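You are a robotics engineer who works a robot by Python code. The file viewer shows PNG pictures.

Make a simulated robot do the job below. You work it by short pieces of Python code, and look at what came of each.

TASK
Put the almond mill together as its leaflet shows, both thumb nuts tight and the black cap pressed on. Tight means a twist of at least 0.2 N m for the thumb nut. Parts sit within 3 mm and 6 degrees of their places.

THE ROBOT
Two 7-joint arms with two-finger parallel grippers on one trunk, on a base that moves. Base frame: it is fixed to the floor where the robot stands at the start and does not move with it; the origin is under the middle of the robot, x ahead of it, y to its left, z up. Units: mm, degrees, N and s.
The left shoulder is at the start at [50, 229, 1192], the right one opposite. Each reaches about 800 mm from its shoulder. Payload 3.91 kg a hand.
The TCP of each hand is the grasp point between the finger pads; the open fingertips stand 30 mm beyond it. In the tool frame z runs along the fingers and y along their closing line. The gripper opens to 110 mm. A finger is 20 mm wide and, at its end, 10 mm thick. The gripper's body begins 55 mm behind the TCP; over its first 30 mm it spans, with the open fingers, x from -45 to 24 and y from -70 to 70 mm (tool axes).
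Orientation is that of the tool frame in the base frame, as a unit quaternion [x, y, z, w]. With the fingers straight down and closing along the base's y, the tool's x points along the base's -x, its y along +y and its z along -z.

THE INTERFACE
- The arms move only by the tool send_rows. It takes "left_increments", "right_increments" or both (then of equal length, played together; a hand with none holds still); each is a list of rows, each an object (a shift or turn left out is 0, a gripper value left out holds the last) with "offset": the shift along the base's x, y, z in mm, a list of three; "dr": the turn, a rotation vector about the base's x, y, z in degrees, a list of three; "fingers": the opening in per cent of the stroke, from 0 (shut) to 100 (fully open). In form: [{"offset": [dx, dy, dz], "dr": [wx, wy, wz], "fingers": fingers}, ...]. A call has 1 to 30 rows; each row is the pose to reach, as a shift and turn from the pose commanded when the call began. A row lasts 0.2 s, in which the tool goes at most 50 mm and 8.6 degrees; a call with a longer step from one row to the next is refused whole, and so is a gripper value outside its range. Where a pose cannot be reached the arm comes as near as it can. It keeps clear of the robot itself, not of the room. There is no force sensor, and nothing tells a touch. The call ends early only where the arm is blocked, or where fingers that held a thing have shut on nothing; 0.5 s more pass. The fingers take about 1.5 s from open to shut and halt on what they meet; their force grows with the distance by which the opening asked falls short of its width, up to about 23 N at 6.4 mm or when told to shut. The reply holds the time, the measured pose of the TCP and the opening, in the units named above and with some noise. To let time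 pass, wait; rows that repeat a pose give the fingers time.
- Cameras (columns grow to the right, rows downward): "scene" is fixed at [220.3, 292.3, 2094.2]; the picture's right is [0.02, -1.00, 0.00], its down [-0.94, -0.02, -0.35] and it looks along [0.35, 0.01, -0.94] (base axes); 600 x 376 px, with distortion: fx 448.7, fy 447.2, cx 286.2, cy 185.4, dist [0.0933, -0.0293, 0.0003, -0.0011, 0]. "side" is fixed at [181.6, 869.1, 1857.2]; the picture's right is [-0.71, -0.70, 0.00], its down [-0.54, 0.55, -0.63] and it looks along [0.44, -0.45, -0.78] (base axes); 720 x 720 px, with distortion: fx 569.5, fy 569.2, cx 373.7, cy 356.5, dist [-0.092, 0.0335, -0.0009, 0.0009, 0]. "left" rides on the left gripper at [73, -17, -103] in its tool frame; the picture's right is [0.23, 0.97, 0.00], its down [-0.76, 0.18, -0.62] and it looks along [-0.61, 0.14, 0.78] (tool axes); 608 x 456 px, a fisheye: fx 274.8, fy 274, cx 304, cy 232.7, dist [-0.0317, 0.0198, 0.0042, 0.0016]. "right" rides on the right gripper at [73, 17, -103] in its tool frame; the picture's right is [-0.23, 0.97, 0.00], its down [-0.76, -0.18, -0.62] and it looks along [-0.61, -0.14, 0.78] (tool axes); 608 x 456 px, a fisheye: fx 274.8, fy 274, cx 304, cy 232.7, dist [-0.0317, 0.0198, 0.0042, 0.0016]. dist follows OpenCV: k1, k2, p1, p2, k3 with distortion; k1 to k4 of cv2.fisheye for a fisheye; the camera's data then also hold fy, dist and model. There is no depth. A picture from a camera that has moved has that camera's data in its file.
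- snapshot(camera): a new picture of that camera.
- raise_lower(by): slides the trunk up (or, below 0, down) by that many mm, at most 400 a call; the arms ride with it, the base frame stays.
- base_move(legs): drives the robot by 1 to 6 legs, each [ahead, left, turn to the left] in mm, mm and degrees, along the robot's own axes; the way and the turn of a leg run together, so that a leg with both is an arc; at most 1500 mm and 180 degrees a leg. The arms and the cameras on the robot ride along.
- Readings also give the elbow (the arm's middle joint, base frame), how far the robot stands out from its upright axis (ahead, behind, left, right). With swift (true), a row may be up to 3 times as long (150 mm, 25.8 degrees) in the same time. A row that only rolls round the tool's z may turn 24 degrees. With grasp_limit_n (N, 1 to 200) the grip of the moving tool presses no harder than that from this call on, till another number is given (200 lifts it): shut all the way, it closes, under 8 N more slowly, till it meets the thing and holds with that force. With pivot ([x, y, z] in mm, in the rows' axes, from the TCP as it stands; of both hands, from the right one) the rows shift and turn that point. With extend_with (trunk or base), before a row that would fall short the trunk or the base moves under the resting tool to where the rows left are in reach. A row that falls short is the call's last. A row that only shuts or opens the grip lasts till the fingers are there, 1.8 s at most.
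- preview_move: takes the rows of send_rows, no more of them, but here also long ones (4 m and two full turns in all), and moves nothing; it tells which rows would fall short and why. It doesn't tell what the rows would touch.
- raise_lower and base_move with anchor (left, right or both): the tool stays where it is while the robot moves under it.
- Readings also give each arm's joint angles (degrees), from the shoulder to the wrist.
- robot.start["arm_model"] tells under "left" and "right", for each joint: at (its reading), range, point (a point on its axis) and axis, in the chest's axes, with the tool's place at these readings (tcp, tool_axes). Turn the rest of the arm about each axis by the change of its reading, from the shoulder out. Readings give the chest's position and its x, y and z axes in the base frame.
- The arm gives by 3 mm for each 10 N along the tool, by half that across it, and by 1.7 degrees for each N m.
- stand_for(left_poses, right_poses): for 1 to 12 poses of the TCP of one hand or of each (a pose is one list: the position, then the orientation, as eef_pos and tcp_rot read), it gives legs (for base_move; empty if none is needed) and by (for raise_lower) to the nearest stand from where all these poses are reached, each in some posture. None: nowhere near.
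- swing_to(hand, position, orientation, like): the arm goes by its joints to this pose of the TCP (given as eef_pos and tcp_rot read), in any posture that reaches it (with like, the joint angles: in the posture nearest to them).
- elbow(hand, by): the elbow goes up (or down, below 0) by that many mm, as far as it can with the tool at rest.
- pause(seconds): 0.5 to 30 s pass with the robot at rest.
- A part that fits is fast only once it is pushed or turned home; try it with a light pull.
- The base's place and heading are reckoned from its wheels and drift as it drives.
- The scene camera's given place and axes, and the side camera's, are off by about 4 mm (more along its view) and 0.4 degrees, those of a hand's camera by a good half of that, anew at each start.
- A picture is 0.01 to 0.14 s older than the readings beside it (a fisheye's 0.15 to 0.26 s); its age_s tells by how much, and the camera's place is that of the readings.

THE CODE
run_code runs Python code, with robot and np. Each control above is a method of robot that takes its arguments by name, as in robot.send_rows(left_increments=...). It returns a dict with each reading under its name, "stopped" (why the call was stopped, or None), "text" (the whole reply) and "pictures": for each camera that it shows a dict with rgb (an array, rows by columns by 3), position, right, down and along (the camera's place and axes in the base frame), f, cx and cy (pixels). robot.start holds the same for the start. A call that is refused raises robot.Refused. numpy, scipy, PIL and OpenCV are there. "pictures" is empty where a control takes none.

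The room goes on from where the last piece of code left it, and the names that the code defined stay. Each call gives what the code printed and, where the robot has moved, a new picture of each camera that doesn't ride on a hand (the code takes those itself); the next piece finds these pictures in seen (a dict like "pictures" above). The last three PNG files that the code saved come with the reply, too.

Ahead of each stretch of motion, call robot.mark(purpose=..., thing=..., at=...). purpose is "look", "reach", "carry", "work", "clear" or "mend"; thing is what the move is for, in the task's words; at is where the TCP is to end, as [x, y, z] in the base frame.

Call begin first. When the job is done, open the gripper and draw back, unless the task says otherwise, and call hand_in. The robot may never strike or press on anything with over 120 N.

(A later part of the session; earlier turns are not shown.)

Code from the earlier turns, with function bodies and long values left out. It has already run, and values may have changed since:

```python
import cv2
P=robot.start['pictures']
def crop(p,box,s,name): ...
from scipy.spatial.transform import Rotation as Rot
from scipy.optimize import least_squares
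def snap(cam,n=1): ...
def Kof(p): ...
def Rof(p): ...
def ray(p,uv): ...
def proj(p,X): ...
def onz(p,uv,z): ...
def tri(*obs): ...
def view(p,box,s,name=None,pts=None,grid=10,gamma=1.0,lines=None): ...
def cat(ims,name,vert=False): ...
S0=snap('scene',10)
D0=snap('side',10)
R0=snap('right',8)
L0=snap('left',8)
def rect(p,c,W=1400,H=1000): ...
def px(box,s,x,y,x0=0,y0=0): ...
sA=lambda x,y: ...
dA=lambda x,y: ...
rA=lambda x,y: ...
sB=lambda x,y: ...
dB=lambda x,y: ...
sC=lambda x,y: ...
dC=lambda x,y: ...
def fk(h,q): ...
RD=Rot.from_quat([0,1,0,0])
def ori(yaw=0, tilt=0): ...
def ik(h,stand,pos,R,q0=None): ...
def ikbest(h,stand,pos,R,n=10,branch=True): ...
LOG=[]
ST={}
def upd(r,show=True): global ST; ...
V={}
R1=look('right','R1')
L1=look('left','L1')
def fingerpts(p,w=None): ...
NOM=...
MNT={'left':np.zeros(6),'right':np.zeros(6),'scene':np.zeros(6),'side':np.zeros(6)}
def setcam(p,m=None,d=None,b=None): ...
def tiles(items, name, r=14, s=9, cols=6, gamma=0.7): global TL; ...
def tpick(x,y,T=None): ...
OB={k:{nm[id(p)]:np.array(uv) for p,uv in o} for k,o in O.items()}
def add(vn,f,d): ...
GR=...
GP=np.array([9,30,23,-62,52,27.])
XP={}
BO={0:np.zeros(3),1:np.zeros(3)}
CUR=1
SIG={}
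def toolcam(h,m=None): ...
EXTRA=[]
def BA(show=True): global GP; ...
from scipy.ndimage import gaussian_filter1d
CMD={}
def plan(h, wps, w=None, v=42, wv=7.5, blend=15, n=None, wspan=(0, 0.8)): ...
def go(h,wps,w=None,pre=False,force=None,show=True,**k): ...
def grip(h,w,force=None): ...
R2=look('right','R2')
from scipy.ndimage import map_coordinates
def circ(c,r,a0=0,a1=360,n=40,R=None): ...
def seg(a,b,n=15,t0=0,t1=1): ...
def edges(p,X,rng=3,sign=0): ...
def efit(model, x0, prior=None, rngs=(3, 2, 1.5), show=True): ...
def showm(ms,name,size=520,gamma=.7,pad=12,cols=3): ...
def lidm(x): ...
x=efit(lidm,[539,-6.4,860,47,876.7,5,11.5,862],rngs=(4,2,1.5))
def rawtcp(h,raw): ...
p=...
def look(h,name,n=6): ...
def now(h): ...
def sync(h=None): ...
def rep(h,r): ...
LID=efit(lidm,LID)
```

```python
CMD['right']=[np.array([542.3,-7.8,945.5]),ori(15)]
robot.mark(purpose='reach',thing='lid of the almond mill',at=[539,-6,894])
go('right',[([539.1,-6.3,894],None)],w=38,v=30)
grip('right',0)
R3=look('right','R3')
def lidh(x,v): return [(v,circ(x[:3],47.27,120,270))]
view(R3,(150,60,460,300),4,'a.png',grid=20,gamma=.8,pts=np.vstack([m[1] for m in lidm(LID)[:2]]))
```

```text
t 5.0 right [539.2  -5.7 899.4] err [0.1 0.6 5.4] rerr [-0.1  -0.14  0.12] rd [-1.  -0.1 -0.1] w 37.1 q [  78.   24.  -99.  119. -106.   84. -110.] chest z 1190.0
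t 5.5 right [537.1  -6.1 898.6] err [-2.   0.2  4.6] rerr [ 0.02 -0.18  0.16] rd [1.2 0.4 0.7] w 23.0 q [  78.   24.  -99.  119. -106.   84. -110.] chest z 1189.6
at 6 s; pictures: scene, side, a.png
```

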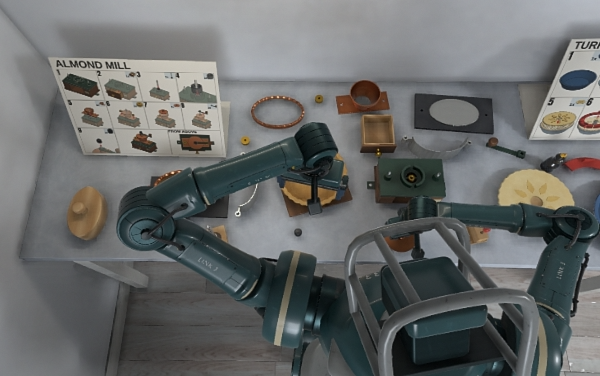

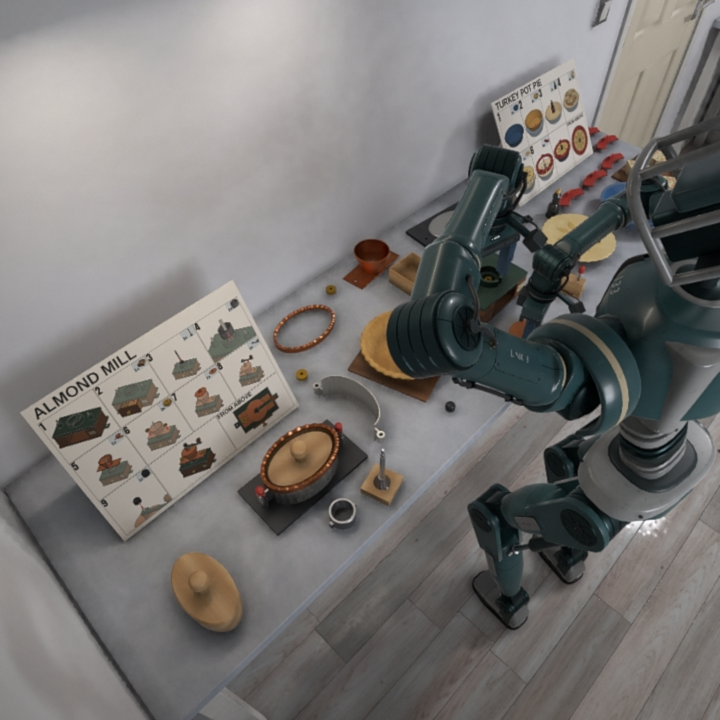

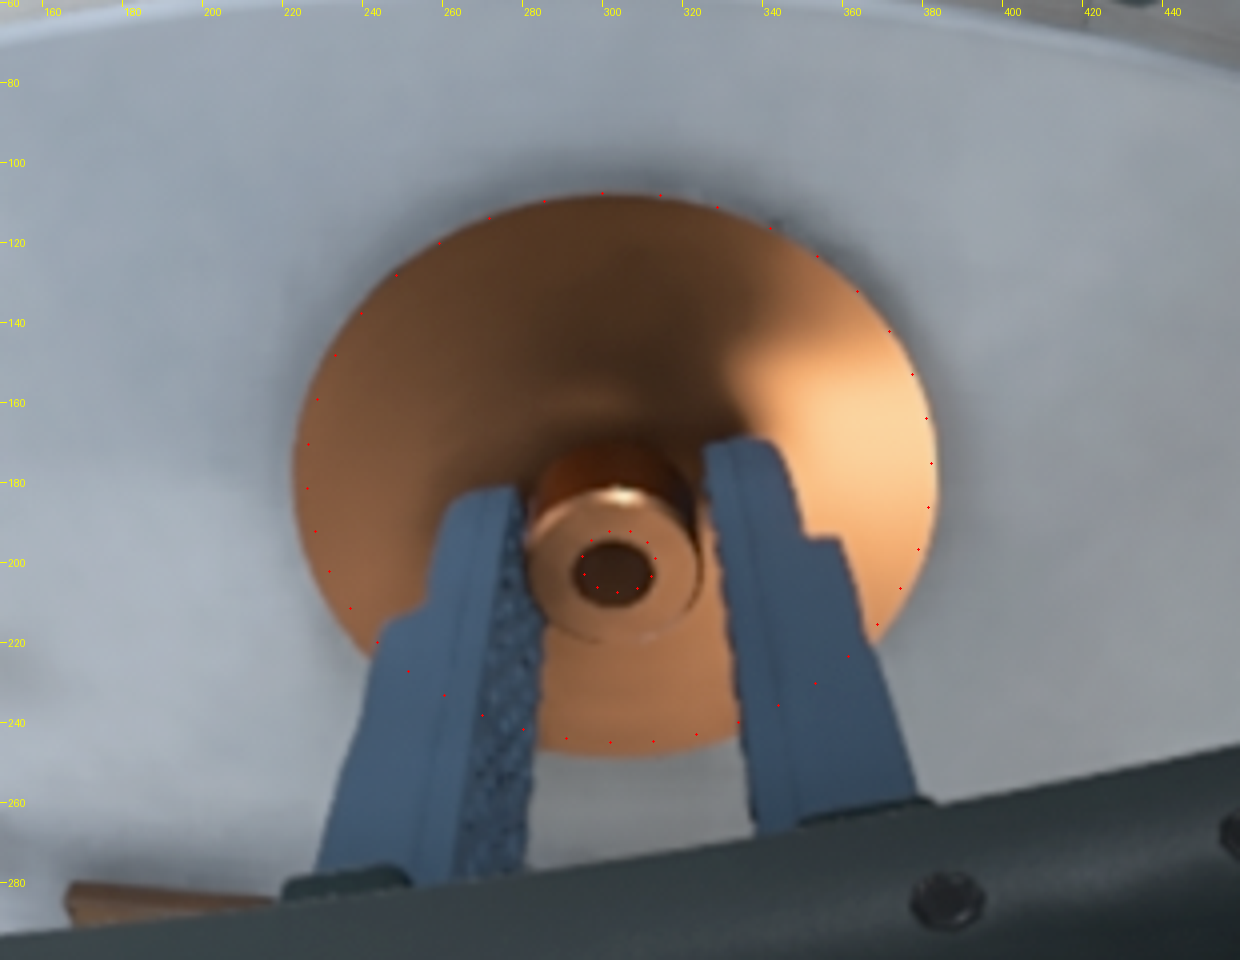

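```python
L1b=snap('left',6); print(L1b['age_s'],L1['age_s'],R2['age_s'])
def track(a,b,uv,win=21):
    g=lambda p:cv2.cvtColor(p['rgb'],cv2.COLOR_RGB2GRAY)
    uv=np.float32(uv).reshape(-1,1,2); q,s,e=cv2.calcOpticalFlowPyrLK(g(a),g(b),uv,None,winSize=(win,win),maxLevel=2); return (q-uv).reshape(-1,2)
ks=[k for k in OB if 'L1' in OB[k]]
print(dict(zip(ks,track(L1,L1b,[OB[k]['L1'] for k in ks]).round(2).tolist())))
for s in LOG: print(s['clock'],s['left_eef_pos'],s['left_tcp_rot'],s['right_eef_pos'],s['right_tcp_rot'],s['chest position'],s['robot x, y, heading'],s['right_joint angles'])
print(now('left')[0],now('right')[0])
```

```text
0.196 0.199 0.212
{'top FR': [-97.12000274658203, 41.52000045776367], 'top BR': [-0.23000000417232513, -0.23000000417232513], 'bush': [-0.10999999940395355, -0.11999999731779099], 'studR': [-0.4300000071525574, -0.30000001192092896], 'screwL': [-0.23000000417232513, -0.28999999165534973], 'base FL': [-0.7699999809265137, -4.099999904632568], 'lidhole': [-175.74000549316406, 46.099998474121094], 'nutA': [-0.1599999964237213, -0.05000000074505806], 'cap': [-0.07999999821186066, -0.46000000834465027], 'hop FL': [-0.2800000011920929, -0.15000000596046448], 'hop holeL': [-0.25999999046325684, -0.10000000149011612], 'dr BL': [-0.3100000023841858, -0.05999999865889549], 'dr FLbot': [-0.029999999329447746, -0.41999998688697815], 'dr knob': [-0.3499999940395355, -0.25], 'shaft top': [0.17000000178813934, -0.7599999904632568], 'cone base': [0.03999999910593033, -0.6100000143051147], 'blk1': [0.23000000417232513, -0.6600000262260437], 'blk2': [0.05000000074505806, -0.5699999928474426], 'blk3': [0.05999999865889549, -0.6200000047683716], 'blk4': [-0.1899999976158142, -0.5400000214576721], 'ring': [0.17000000178813934, -0.6800000071525574], 'bd1': [-0.25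, 0.05000000074505806], 'bd2': [-0.949999988079071, -1.159999966621399], 'eye': [0.019999999552965164, -0.6000000238418579]}
2.1 [550.1, 255.0, 1225.1] [0.103, 0.995, -0.001, 0.001] [622.0, -54.2, 1180.1] [0.103, 0.995, 0.001, 0.0] [234.8, 99.8, 1191.9] [234.2, 102.6, -11.8] [98.9, 23.1, -67.8, 97.5, -77.5, 114.1, -101.4]
4.1 [550.2, 255.1, 1225.3] [0.103, 0.995, -0.001, 0.001] [541.6, -6.9, 946.8] [-0.13, 0.991, -0.002, 0.002] [235.1, 99.4, 1190.9] [234.7, 102.7, -11.9] [83.1, 24.8, -94.2, 121.1, -99.2, 87.4, -110.2]
5.0 [548.8, 256.9, 1225.3] [0.103, 0.995, -0.001, 0.002] [538.2, -5.8, 899.3] [-0.132, 0.991, -0.001, 0.002] [233.7, 98.9, 1190.0] [234.7, 102.7, -11.9] [78.2, 24.3, -98.9, 119.0, -106.3, 83.5, -110.5]
5.5 [549.2, 257.0, 1224.8] [0.103, 0.995, -0.001, 0.001] [538.3, -5.7, 899.3] [-0.133, 0.991, 0.0, 0.002] [234.1, 99.0, 1189.6] [234.7, 102.7, -11.9] [78.2, 24.3, -98.8, 119.1, -106.3, 83.5, -110.5]
[ 548.173  256.299 1227.626] [537.122  -6.081 898.632]
at 6 s; pictures: none, as the robot has not moved
```

```python
pins=[tri((R1,(176,114)),(L1,(58,130)),(R2,(43,205)))[0],tri((R1,(205,142)),(L1,(70,155)),(R2,(83,259)))[0]]; print(pins)
def look(h,name,n=6):
    p=snap(h,n); p['h']=h; p['stand']=CUR if h in NOM else 0
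    if h in NOM:
        p['raw']={k:p[k] for k in('position','right','down','along')}
        t,p['R']=rawtcp(h,p['raw']); p['rd']=np.array(ST[h+'_eef_pos']); p['tcp']=(t+p['rd'])/2
        p['w']=ST[h+'_gripper_width']; p['cmd']=list(CMD[h]); p['st']=ST; p['ds']=np.array([2,2,2,.5,.5,.5])
    setcam(p,b=BO[p['stand']]); V[name]=p; return p
for p in(R0,L0,R1,L1,R2,R3): p['tcp']=(rawtcp(p['h'],p['raw'])[0]+p['rd'])/2; p['ds']=np.array([2,2,2,.5,.5,.5])
def fkw(h,s):
    same=[a for a in LOG if np.allclose(a['robot x, y, heading'],s['robot x, y, heading'],atol=2.5)]
    c=np.mean([np.array(a['chest position'])+[0,0,a['trunk travel left (down, up)'][1]] for a in same],0)-[0,0,s['trunk travel left (down, up)'][1]]
    C=np.array(s['chest axes']).T; a,b,_=fk(h,s[h+'_joint angles']); return C@a+c
HIST=[]
def rep(h,r):
    p,R=now(h); c=CMD[h][0]; rd=np.array(r[h+'_eef_pos']); HIST.append((h,c.copy(),p,rd,ST))
    print('t',r['clock'],h,'cmd',c.round(1),'cam-',(p-c).round(1),'rd-',(rd-c).round(1),'fk-',(fkw(h,ST)-c).round(1),'rerr',(R*CMD[h][1].inv()).as_rotvec(degrees=True).round(2),'w',r[h+'_gripper_width'],'q',np.array(r[h+'_joint angles']).round(),'up',r['trunk travel left (down, up)'][1])
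    if r['stopped'] or np.linalg.norm(rd-c)>8: print('!!',r['stopped'],r['text'])
assert max(a[2] for a in pins)<965
robot.mark(purpose='carry',thing='lid of the almond mill, held out of the way of the drawer',at=[590,-240,1040])
go('right',[([539,-8,960],None),([550,-70,1040],None),([590,-240,1040],ori(22))])
R4=look('right','R4')
add('R3',lambda x,y:px((150,60),4,x,y),{'lidhole':(613,573)})
BA(['lid','bush','top','dr'])
view(R4,(0,0,608,340),2.6,'a.png',grid=50,gamma=.8,pts=list(XP.values()))
st1=(234.5,99.5,-11.85,1191)
for pos in([800,45,1040],[835,45,905],[560,-34,915],[610,-34,900]): print(ikbest('left',st1,pos,ori(0)))
go('left',[([800,45,1060],ori(0))],pre=True)
```

```text
[array([ 543.7, -215.4,  925.7]), array([ 601.8, -201.5,  924.7])]
Traceback (most recent call last):
  File "code19", line 10, in <module>
    for p in(R0,L0,R1,L1,R2,R3): p['tcp']=(rawtcp(p['h'],p['raw'])[0]+p['rd'])/2; p['ds']=np.array([2,2,2,.5,.5,.5])
                                                                      ~^^^^^^
KeyError: 'rd'
at 6 s; pictures: none, as the robot has not moved
```

```python
R3['rd']=np.array(R3['st']['right_eef_pos'])
for p in(R0,L0,R1,L1,R2,R3): p['tcp']=(rawtcp(p['h'],p['raw'])[0]+p['rd'])/2; p['ds']=np.array([2,2,2,.5,.5,.5])
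def fkw(h,s):
    same=[a for a in LOG if np.allclose(a['robot x, y, heading'],s['robot x, y, heading'],atol=2.5)]
    c=np.mean([np.array(a['chest position'])+[0,0,a['trunk travel left (down, up)'][1]] for a in same],0)-[0,0,s['trunk travel left (down, up)'][1]]
    C=np.array(s['chest axes']).T; a,b,_=fk(h,s[h+'_joint angles']); return C@a+c
HIST=[]
def rep(h,r):
    p,R=now(h); c=CMD[h][0]; rd=np.array(r[h+'_eef_pos']); HIST.append((h,c.copy(),p,rd,ST))
    print('t',r['clock'],h,'cmd',c.round(1),'cam-',(p-c).round(1),'rd-',(rd-c).round(1),'fk-',(fkw(h,ST)-c).round(1),'rerr',(R*CMD[h][1].inv()).as_rotvec(degrees=True).round(2),'w',r[h+'_gripper_width'],'q',np.array(r[h+'_joint angles']).round(),'up',r['trunk travel left (down, up)'][1])
    if r['stopped'] or np.linalg.norm(rd-c)>8: print('!!',r['stopped'],r['text'])
robot.mark(purpose='carry',thing='lid of the almond mill, held out of the way of the drawer',at=[590,-240,1040])
go('right',[([539,-8,960],None),([550,-70,1030],None),([590,-240,1040],ori(22))])
R4=look('right','R4')
add('R3',lambda x,y:px((150,60),4,x,y),{'lidhole':(613,573)})
BA(['lid','bush','top','dr'])
view(R4,(0,0,608,340),2.6,'a.png',grid=50,gamma=.8,pts=list(XP.values()))
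st1=(234.5,99.5,-11.85,1191)
for pos in([800,45,1040],[835,45,905],[560,-34,915],[610,-34,900]): print(ikbest('left',st1,pos,ori(0)))
go('left',[([800,45,1060],ori(0))],pre=True)
```

```text
t 7.9 right cmd [ 590. -240. 1040.] cam- [-2.2 -0.5  0.4] rd- [-1.6 -0.2 -0.3] fk- [-0.8 -0.5 -1.5] rerr [-0.2   0.17  0.2 ] w 22.9 q [  91.   60.  -84.  113.  -87.   96. -161.] up 91.0
rms 0.64 g [  9.5  29.9  21.6 -61.7  46.4  25.5] b {0: array([ 1.08,  0.35, -0.02]), 1: array([0., 0., 0.])}
left [ 0.11  2.09  2.59 -0.35  0.26 -0.02] +- [0.35 0.26 0.72 0.08 0.13 0.09]
right [ 1.97  0.47 -0.85  0.25 -0.14  0.07] +- [0.37 0.31 0.72 0.09 0.14 0.09]
scene [ 0.5  -0.94  2.76  0.62  0.21  0.2 ] +- [3.25 3.89 2.76 0.17 0.17 0.18]
side [3.71 1.3  0.63 0.11 0.28 0.22] +- [3.19 3.13 3.82 0.14 0.17 0.17]
top FL [637.   54.3 917.3] +- [1.  0.7 1.7] {'S0': 0.8}
top FR [ 638.3 -123.3  917.8] +- [1. 1. 2.] {}
top BL [750.2  53.7 914.5] +- [1.7 1.5 2.7] {}
top BR [ 749.8 -123.3  918.2] +- [1.4 1.1 2. ] {}
bush [691.  -34.2 920.5] +- [1.1 0.7 1.6] {}
lidhole [540.5  -7.2 877.3] +- [0.8 0.5 1.4] {}
dr BL [902.   90.1 896.7] +- [2.2 1.3 2.5] {}
dr BR [904.1   0.9 894.2] +- [2.3 1.8 3. ] {}
dr FLtop [800.4  95.2 894.2] +- [1.9 1.5 2.7] {}
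dr FRtop [800.2  -5.9 894.9] +- [1.9 1.7 2.8] {}
dr FLbot [796.2  95.4 855.4] +- [1.9 1.3 2.8] {}
dr knob [784.2  42.7 874.6] +- [1.4 0.9 1.9] {}
dr FRbot [797.   -5.3 855.3] +- [2.7 0.9 4.6] {}
(array([ 100.897,   12.201, -102.291,   62.544,  -75.944,   86.245, -119.416]), np.float64(0.00160371716829078), array([ 636.004,  296.605, 1244.839]))
(array([  82.372,    5.944,  -95.893,   44.694,  -90.629,   79.93 , -128.953]), np.float64(0.00240081385333611), array([ 633.851,  262.208, 1147.709]))
(array([  86.836,    3.726, -102.571,   99.402,  -95.3  ,   77.954,  -71.566]), np.float64(0.0010052162628433297), array([ 633.931,  250.285, 1169.455]))
(array([  84.206,    5.229, -101.823,   90.721,  -96.058,   77.796,  -81.412]), np.float64(0.0008998169536237732), array([ 634.217,  258.497, 1155.52 ]))
left hand would fall short: row 6, 7, 8, 9, 10 (row 6: joint 1, 2 at its end (1 is at the shoulder); short by 5.0 mm and 0.0 degrees; another posture of the arm reaches the last pose; with extend_with the robot looks for a place from which the rows are in reach)
at 8 s; pictures: scene, side, a.png
```

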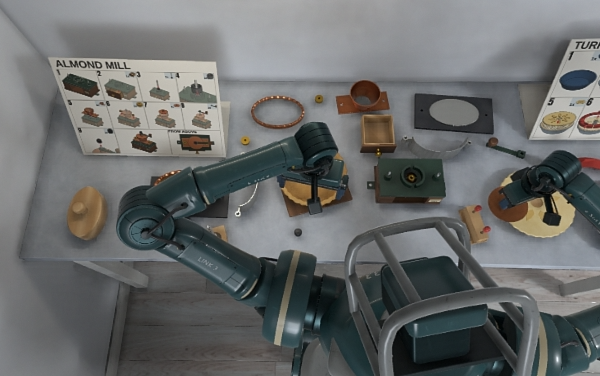

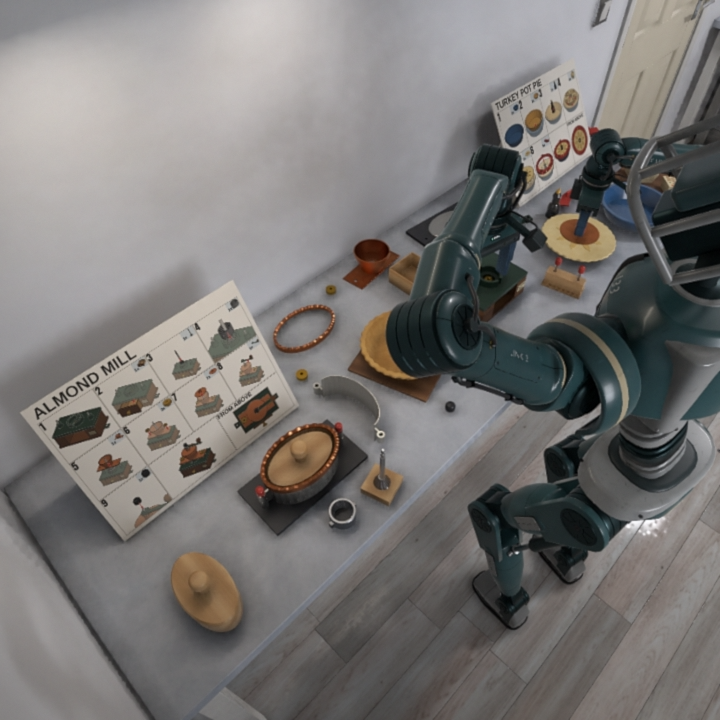

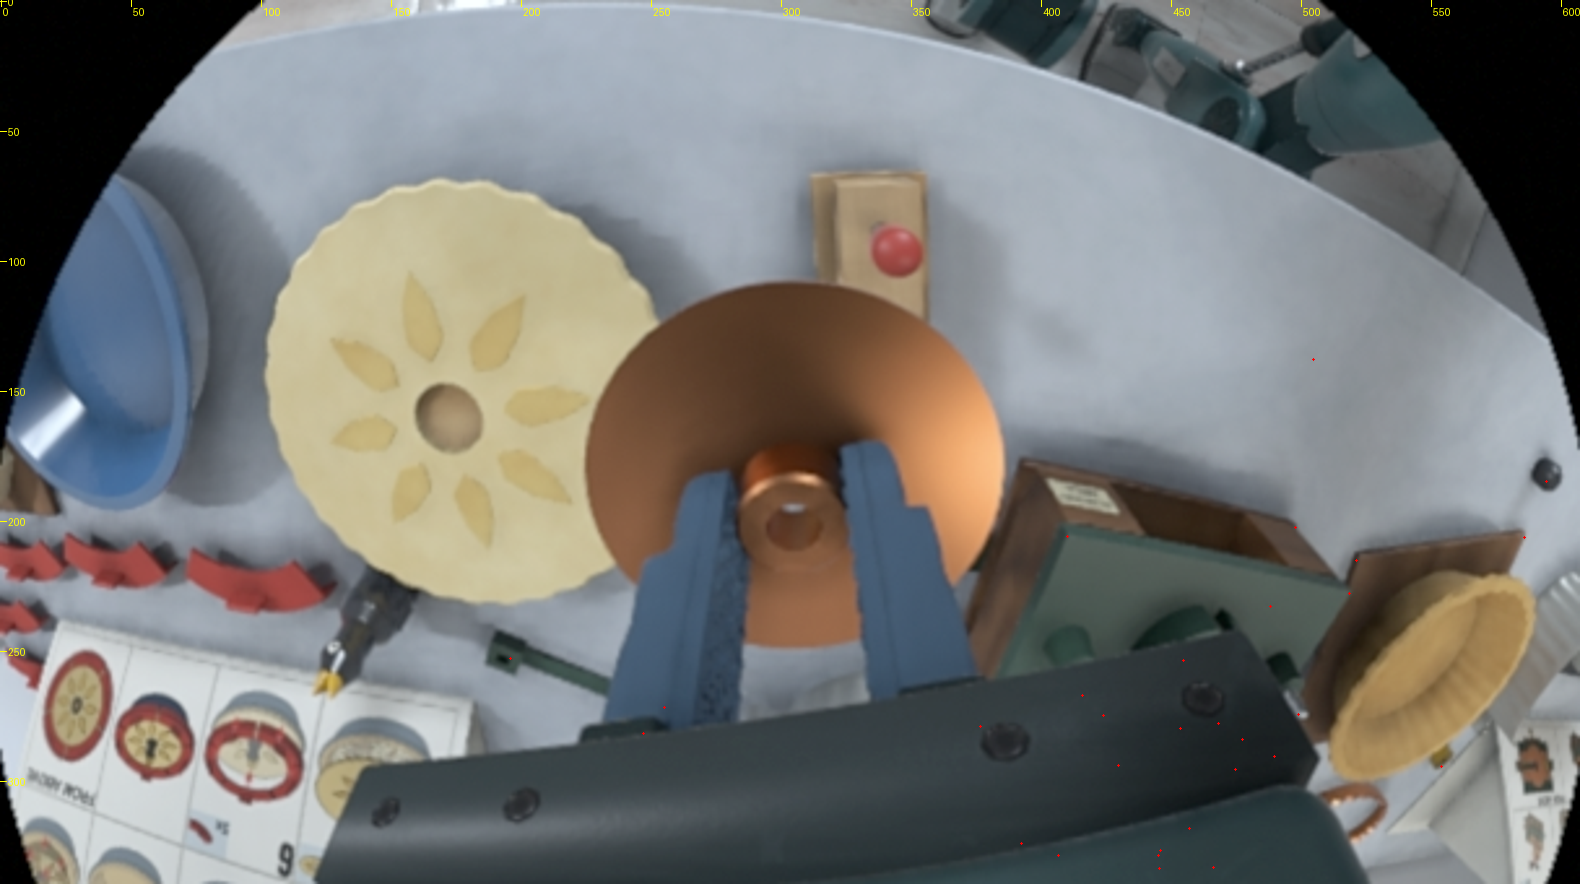

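```python
ks=['top FR','top FL','base FL','bd1','bd2','cap','crankhole','studL']
T2=tiles([(k,R4,proj(R4,XP[k])) for k in ks]+[(k,R2,proj(R2,XP[k])) for k in('bd1','cap','crankhole','top FR')]+[('pin',v,proj(v,pins[0])) for v in(R0,R1,R2,R4,L1,D0)]+[('pin',v,proj(v,pins[1])) for v in(R0,R1,R2,S0,L1,D0)]+[(k,v,proj(v,XP[k])) for v in(R0,L0) for k in('cap','bd1')]+[('bd2',L0,proj(L0,XP['bd2'])),('pin0',L0,proj(L0,pins[0]))],'a.png')
```

```text
at 8 s; pictures: a.png
```

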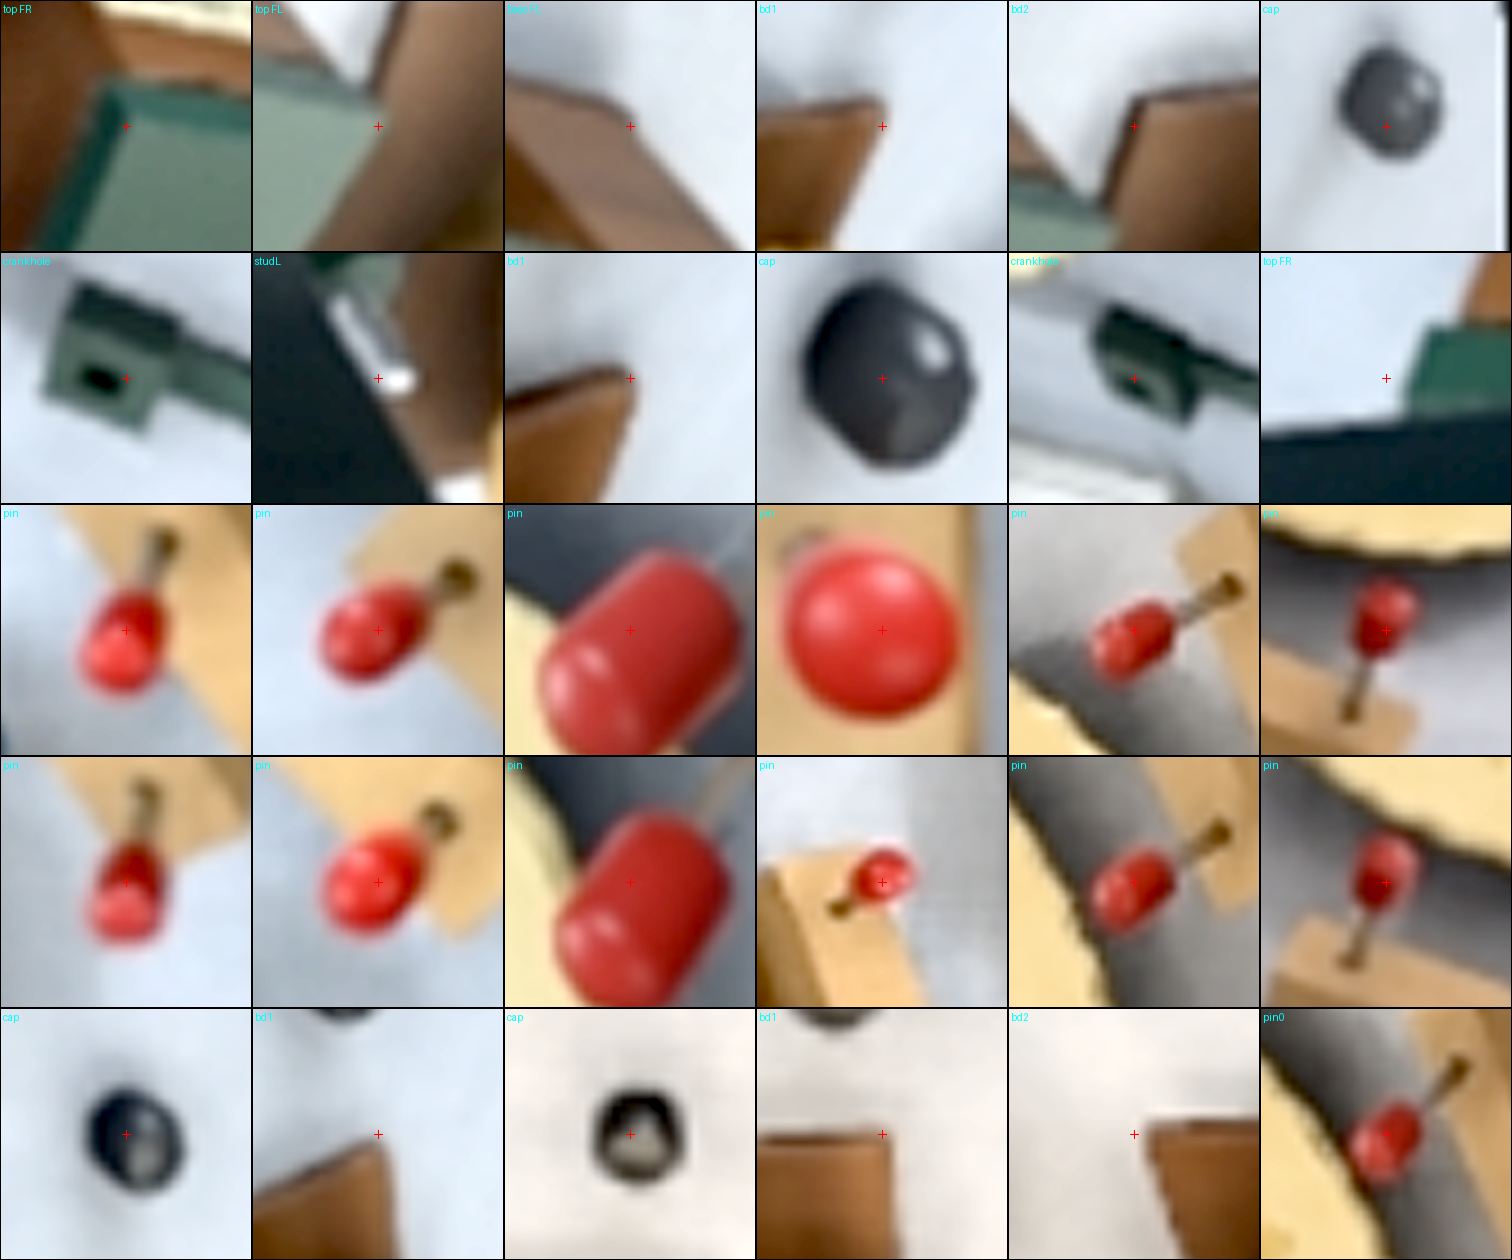

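```python
f2=lambda x,y:tpick(x,y,T2)
add('R4',f2,{'top FR':(120,114),'top FL':(388,112),'bd1':(886,104),'bd2':(1140,105),'cap':(1391,102),'crankhole':(101,380),'pin0':(872,631)})
add('R2',f2,{'bd1':(640,374),'cap':(888,372),'crankhole':(1138,382),'top FR':(1404,385),'pin0':(640,659),'pin1':(641,915)})
add('R0',f2,{'pin0':(124,642),'pin1':(128,895),'cap':(135,1141),'bd1':(386,1141)})
add('R1',f2,{'pin0':(373,634),'pin1':(373,884)})
add('L1',f2,{'pin0':(1134,642),'pin1':(1134,891)})
add('D0',f2,{'pin0':(1385,619),'pin1':(1385,873)})
add('S0',f2,{'pin1':(882,877)})
add('L0',f2,{'cap':(639,1136),'bd1':(891,1140),'bd2':(1145,1130),'pin0':(1387,1141)})
for k in('studL','studR'): OB[k].pop('R0')
INT={h:np.zeros(3) for h in MNT}; PR=dict(dp=.7,dr=.04,mr=.3,it=.01)
def setint(p,k):
    h=p['h']; p['f']=P[h]['f']+k[0]; p['fy']=P[h]['fy']+k[0]; p['cx']=P[h]['cx']+k[1]; p['cy']=P[h]['cy']+k[2]; return p
def toolcam(h,m=None,it=None):
    m=MNT[h] if m is None else m
    p={k:P[h][k] for k in('f','fy','cx','cy','dist','model')}; p['position']=NOM[h][0]+m[:3]; p['h']=h
    p['right'],p['down'],p['along']=(Rot.from_rotvec(m[3:],degrees=True)*NOM[h][1]).as_matrix().T
    return setint(p,INT[h] if it is None else it)
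def BA(show=True):
    global GP
    ks=[k for k in OB if len(OB[k])>=2]
    vs=sorted({v for k in ks for v in OB[k]}); hv=[v for v in vs if V[v]['h'] in NOM]
    for k in ks:
        if k not in XP: XP[k]=tri(*[(V[v],uv) for v,uv in OB[k].items()])[0]
    hs=list(MNT); ss=[s for s in BO if s!=CUR]
    x0=np.r_[np.concatenate([MNT[h] for h in hs]),GP,np.concatenate([INT[h] for h in hs]),np.concatenate([BO[s] for s in ss]),np.concatenate([V[v].get('d',np.zeros(6)) for v in hv]),np.concatenate([XP[k] for k in ks])]
    idx={v:[i for i,k in enumerate(ks) if v in OB[k]] for v in vs}
    uvs={v:np.array([OB[ks[i]][v] for i in idx[v]]) for v in vs}
    sg={v:np.array([SIG.get(ks[i],.35) for i in idx[v]])[:,None] for v in vs}
    cache={}
    def un(x):
        m={h:x[6*i:6*i+6] for i,h in enumerate(hs)}; g=x[24:30]; it={h:x[30+3*i:33+3*i] for i,h in enumerate(hs)}; o=42
        b={s:x[o+3*i:o+3*i+3] for i,s in enumerate(ss)}; b[CUR]=np.zeros(3); o+=3*len(ss)
        d={v:x[o+6*i:o+6*i+6] for i,v in enumerate(hv)}; o+=6*len(hv)
        return m,g,b,d,x[o:].reshape(-1,3),it
    def f(x):
        m,g,b,d,X,it=un(x); r=[]
        for v in vs:
            p=V[v]; h=p['h']; key=(m[h].tobytes(),it[h].tobytes(),d[v].tobytes() if v in d else 0,b[p['stand']].tobytes(),X[idx[v]].tobytes())
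            if (v,key) not in cache:
                q=setint(setcam(dict(p),m[h],d.get(v),b[p['stand']]),it[h]); cache[(v,key)]=((proj(q,X[idx[v]])-uvs[v])/sg[v]).ravel()
            r.append(cache[(v,key)])
        T=[(g[0],-55,g[1]),(-g[0],-55,g[1]),(g[0],55,g[1]),(-g[0],55,g[1]),(g[2],-g[4],g[3]),(g[2],-g[5],g[3]),(g[2],g[5],g[3]),(g[2],g[4],g[3])]
        for h in NOM:
            r.append(((proj(toolcam(h,m[h],it[h]),T)-np.array(GR[h]))/.5).ravel()); r.append(m[h]/([2.5]*3+[PR['mr']]*3))
        for h in('scene','side'): r.append(m[h]/[5,5,6,.4,.4,.4])
        for h in hs: r.append(it[h]/PR['it'])
        r.append([(g[1]-30)/.7])
        sl=sorted(b)
        for s0,s1 in zip(sl,sl[1:]): r.append((b[s0]-b[s1])/[4,4,.4])
        for v in hv: r.append(d[v]/np.array([PR['dp']]*3+[PR['dr']]*3))
        for e in EXTRA: r.append(np.atleast_1d(e(dict(zip(ks,X)),m,g)))
        return np.concatenate(r)
    s=least_squares(f,x0,loss='soft_l1',f_scale=2,x_scale='jac',max_nfev=25,ftol=1e-5)
    m,g,b,d,X,it=un(s.x); GP=g.copy(); MNT.update(m); BO.update(b); INT.update(it)
    for v in hv: V[v]['d']=d[v]
    for p in V.values(): setint(setcam(p,b=BO[p['stand']]),INT[p['h']])
    sd=np.sqrt(np.diag(np.linalg.inv(s.jac.T@s.jac))); sm,_,_,_,sX,si=un(sd)
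    for i,k in enumerate(ks): XP[k]=X[i]
    print('chi2',round(2*s.cost,1),'dof',len(s.fun)-len(x0),'g',g.round(1),'b',{k:v.round(2) for k,v in b.items()})
    for h in hs: print(h,m[h].round(2),'+-',sm[h].round(2),it[h].round(1))
    for i,k in enumerate(ks):
        e={v:np.linalg.norm(proj(V[v],X[i])-uv) for v,uv in OB[k].items()}
        if show is True or (show and any(k.startswith(a) for a in show)): print(k,X[i].round(1),'+-',sX[i].round(1),{v:round(float(a),1) for v,a in e.items() if a>.7})
def showd(): 
    for k,p in V.items():
        if 'd' in p: print(' ',k,p['d'].round(2))
for pr in(dict(dp=.7,dr=.04,mr=.3,it=.01),dict(dp=.7,dr=.04,mr=.3,it=3),dict(dp=2,dr=.04,mr=.3,it=.01),dict(dp=1,dr=.25,mr=.3,it=.01)):
    PR=pr; print(pr); BA(['lid','bush','bd1']); showd()
```

```text
{'dp': 0.7, 'dr': 0.04, 'mr': 0.3, 'it': 0.01}
chi2 174.6 dof 202 g [  9.5  29.9  22.  -62.   46.1  25.3] b {0: array([ 0.38, -1.4 ,  0.19]), 1: array([0., 0., 0.])}
left [ 0.32  2.3   2.62 -0.29  0.18  0.03] +- [0.32 0.22 0.71 0.07 0.11 0.08] [-0. -0.  0.]
right [ 2.06  0.41 -0.77  0.19 -0.19  0.16] +- [0.34 0.27 0.72 0.08 0.12 0.09] [ 0.  0. -0.]
scene [-0.02  5.21  4.01  0.44  0.14 -0.05] +- [3.11 3.74 2.53 0.16 0.16 0.12] [-0. -0. -0.]
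side [ 4.25  4.13 -0.23  0.09  0.11  0.  ] +- [2.57 2.94 3.72 0.14 0.15 0.12] [-0.  0. -0.]
bush [691.2 -34.4 920.3] +- [0.9 0.7 1.4] {}
lidhole [540.6  -7.9 876.2] +- [0.7 0.5 1.3] {}
bd1 [587.5 304.6 858. ] +- [0.9 0.9 1.4] {'R1': 1.1, 'R4': 0.9}
  R1 [-0.36  0.3  -0.18 -0.01  0.01  0.19]
  L1 [-1.38  1.64 -0.04  0.01  0.01  0.01]
  R0 [-0.15  0.22 -0.75 -0.01  0.01  0.02]
  L0 [ 0.08 -0.44 -0.05 -0.   -0.   -0.01]
  R2 [ 1.3  -2.39  1.72 -0.01 -0.01 -0.09]
  R3 [-0.61 -0.73 -0.38 -0.    0.   -0.  ]
  R4 [ 1.24  0.58  0.16  0.06 -0.   -0.09]
{'dp': 0.7, 'dr': 0.04, 'mr': 0.3, 'it': 3}
chi2 154.8 dof 202 g [  9.5  29.9  21.6 -61.7  46.4  25.5] b {0: array([ 0.13, -1.64,  0.23]), 1: array([0., 0., 0.])}
left [ 0.17  2.1   2.68 -0.11 -0.05  0.2 ] +- [0.43 0.26 0.79 0.21 0.2  0.17] [-0.4 -1.7  0.9]
right [ 2.19  0.71 -0.96 -0.45  0.01 -0.3 ] +- [0.41 0.29 0.79 0.22 0.19 0.17] [ 0.5  3.9 -1.7]
scene [ 0.45  4.62  1.2   0.58 -0.04 -0.06] +- [3.78 4.16 4.86 0.2  0.26 0.13] [-1.8 -0.7 -1. ]
side [ 4.49  2.92  0.74  0.05  0.04 -0.06] +- [3.28 3.78 4.5  0.22 0.23 0.18] [-1.2  1.  -1.4]
bush [691.6 -34.5 919.9] +- [1.  0.7 1.6] {}
lidhole [540.6  -8.1 875.3] +- [0.7 0.6 1.4] {}
bd1 [588.1 304.8 856.9] +- [1.  1.  1.6] {'R1': 0.8}
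  R1 [-0.21  0.78  0.03  0.    0.    0.11]
  L1 [-0.83  1.41 -0.04  0.01  0.01  0.01]
  R0 [-0.32  0.42 -0.46 -0.    0.01  0.02]
  L0 [ 0.23 -0.65 -0.04 -0.01 -0.01 -0.01]
  R2 [ 1.   -2.54  1.39 -0.01 -0.01 -0.09]
  R3 [-0.94 -1.02 -0.55 -0.    0.   -0.  ]
  R4 [ 1.14  0.44 -0.03  0.05 -0.   -0.06]
{'dp': 2, 'dr': 0.04, 'mr': 0.3, 'it': 0.01}
chi2 453.1 dof 202 g [  9.5  29.9  21.6 -61.7  46.4  25.5] b {0: array([-0.13, -1.61,  0.23]), 1: array([0., 0., 0.])}
left [ 0.45  2.38  2.72 -0.22  0.04  0.09] +- [0.39 0.29 0.74 0.09 0.15 0.09] [ 0. -0. -0.]
right [ 1.89  0.03 -0.99 -0.21 -0.09 -0.04] +- [0.41 0.32 0.75 0.16 0.15 0.13] [ 0.   0.5 -0. ]
scene [-1.13  3.77  1.98  0.54  0.01 -0.13] +- [3.24 3.78 3.23 0.16 0.17 0.13] [-0.   0.  -0.1]
side [ 4.59  4.17 -0.63  0.11  0.05 -0.03] +- [2.86 3.42 3.85 0.13 0.16 0.13] [0.  0.1 0. ]
bush [691.4 -34.  920.1] +- [1.4 1.1 1.9] {}
lidhole [540.7  -7.8 875.5] +- [1.2 1.1 1.8] {}
bd1 [587.4 305.2 858.7] +- [1.3 1.5 1.9] {'L1': 0.7, 'R1': 1.2, 'R2': 1.0, 'R4': 0.9}
  R1 [ 0.2  -0.8  -0.52 -0.12  0.01  0.05]
  L1 [-1.63  2.53 -0.78  0.05  0.03  0.02]
  R0 [ 0.92 -1.46 -0.65 -0.05 -0.   -0.01]
  L0 [-0.    0.55 -0.87  0.01 -0.   -0.  ]
  R2 [ 1.56 -3.06  2.   -0.03 -0.02 -0.12]
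  R3 [-0.78 -1.18 -0.33 -0.   -0.   -0.  ]
  R4 [ 2.22 -0.   -0.44  0.02 -0.01 -0.17]
{'dp': 1, 'dr': 0.25, 'mr': 0.3, 'it': 0.01}
chi2 103.2 dof 202 g [  9.5  29.9  22.3 -62.4  45.7  25.1] b {0: array([ 1.7 ,  0.18, -0.04]), 1: array([0., 0., 0.])}
left [ 0.24  2.55  2.52 -0.22  0.2   0.09] +- [0.4  0.32 0.72 0.1  0.16 0.11] [-0. -0.  0.]
right [ 1.92  0.01 -0.96  0.13 -0.08 -0.02] +- [0.4  0.36 0.73 0.1  0.16 0.11] [ 0.  0. -0.]
scene [1.63 4.18 3.34 0.42 0.3  0.12] +- [3.35 3.74 2.76 0.16 0.17 0.16] [-0.  0. -0.]
side [ 2.67  0.79 -2.48  0.07  0.16  0.16] +- [3.03 3.13 3.75 0.14 0.17 0.16] [ 0.  0. -0.]
bush [690.6 -34.  920.8] +- [1.1 0.8 1.5] {}
lidhole [540.2  -7.4 877. ] +- [0.8 0.7 1.5] {}
bd1 [587.4 304.1 859.4] +- [1.2 1.1 1.6] {}
  R1 [-0.63  0.18 -0.14 -0.   -0.09  0.17]
  L1 [-1.19  1.2   0.21  0.14  0.03  0.04]
  R0 [-0.07  0.02 -0.35 -0.1   0.06  0.01]
  L0 [ 0.01 -0.2  -0.33  0.01  0.02 -0.01]
  R2 [ 1.48 -1.79  2.21 -0.02  0.11 -0.49]
  R3 [-0.46 -0.31 -0.29 -0.01  0.01 -0.  ]
  R4 [ 0.84  0.43 -0.64  0.33 -0.01 -0.46]
at 8 s; pictures: none, as the robot has not moved
```

```python
robot.mark(purpose='reach',thing='drawer of the almond mill',at=[828,45,900])
q,e,el=ikbest('left',st1,[735,85,1070],ori(0)); print(q,e,el)
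r=upd(robot.swing_to(hand='left',position=[735,85,1070],orientation=ori(0).as_quat().tolist(),like=q.tolist()),False)
CMD['left']=[np.array([735,85,1070.]),ori(0)]; rep('left',r)
L2=look('left','L2'); view(L2,(0,0,608,340),2.6,'a.png',grid=50,gamma=.8,pts=list(XP.values()))
```

```text
[ 108.811   24.232 -104.068   87.136  -72.546   85.023 -108.126] 0.000990279492846056 [ 623.831  363.677 1280.091]
t 13.3 left cmd [ 735.   85. 1070.] cam- [ 0.7 -0.9  1.9] rd- [ 0.5  0.8 -0.5] fk- [ 0.9 -0.3 -0.4] rerr [-0.16  0.09  0.05] w 110.2 q [ 107.   25. -102.   87.  -74.   86. -108.] up 91.0
at 13 s; pictures: scene, side, a.png
```

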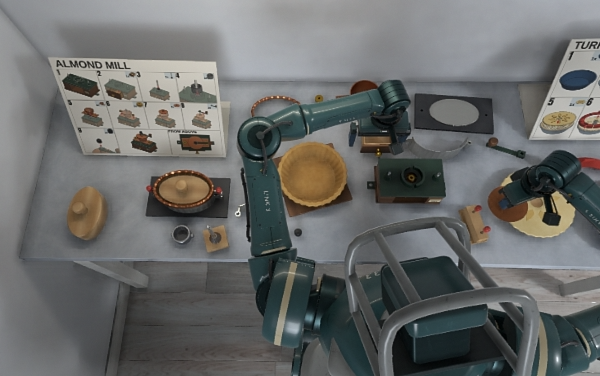

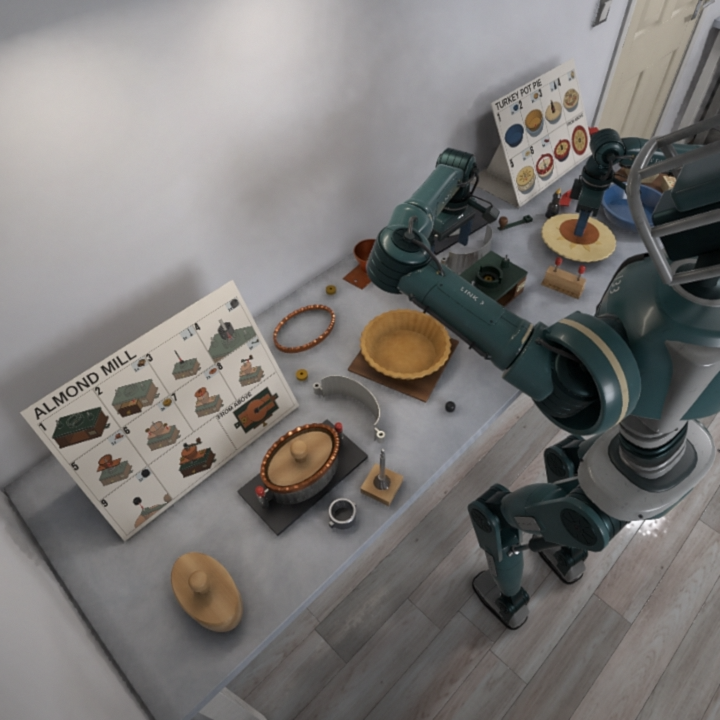

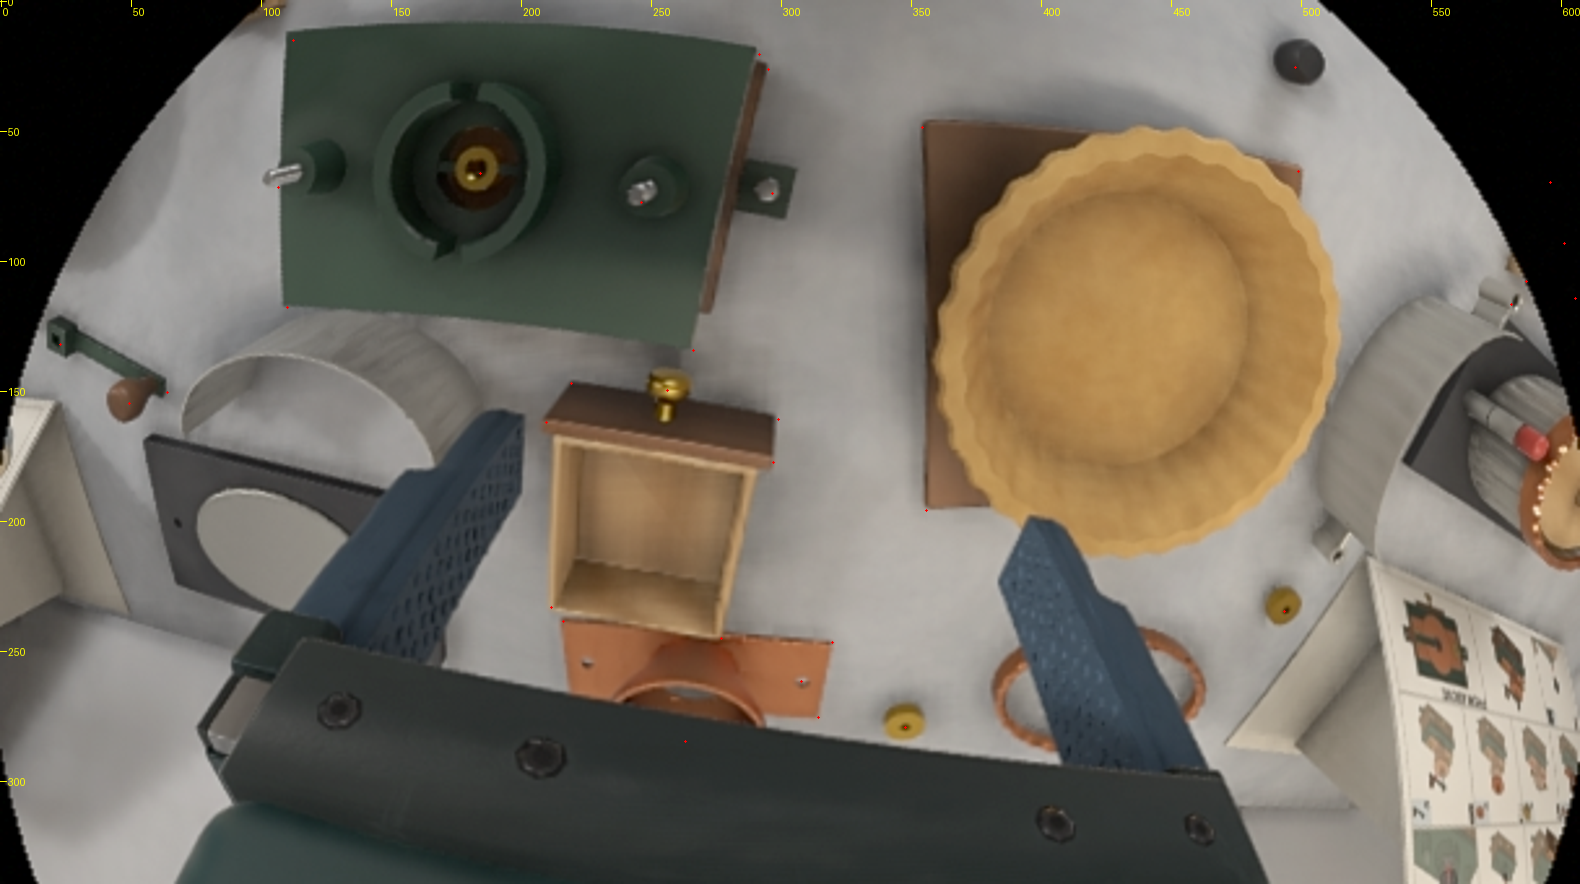

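```python
view(L2,(95,0,315,140),7,'a.png',gamma=.55)
view(L2,(200,135,365,290),7,'b.png',gamma=.8)
ks=['bd1','bd2','bd3','cap','crankhole','nutB','eye']
T3=tiles([(k,L2,proj(L2,XP[k])) for k in ks],'c.png',cols=4)
```

```text
at 13 s; pictures: a.png, b.png, c.png
```

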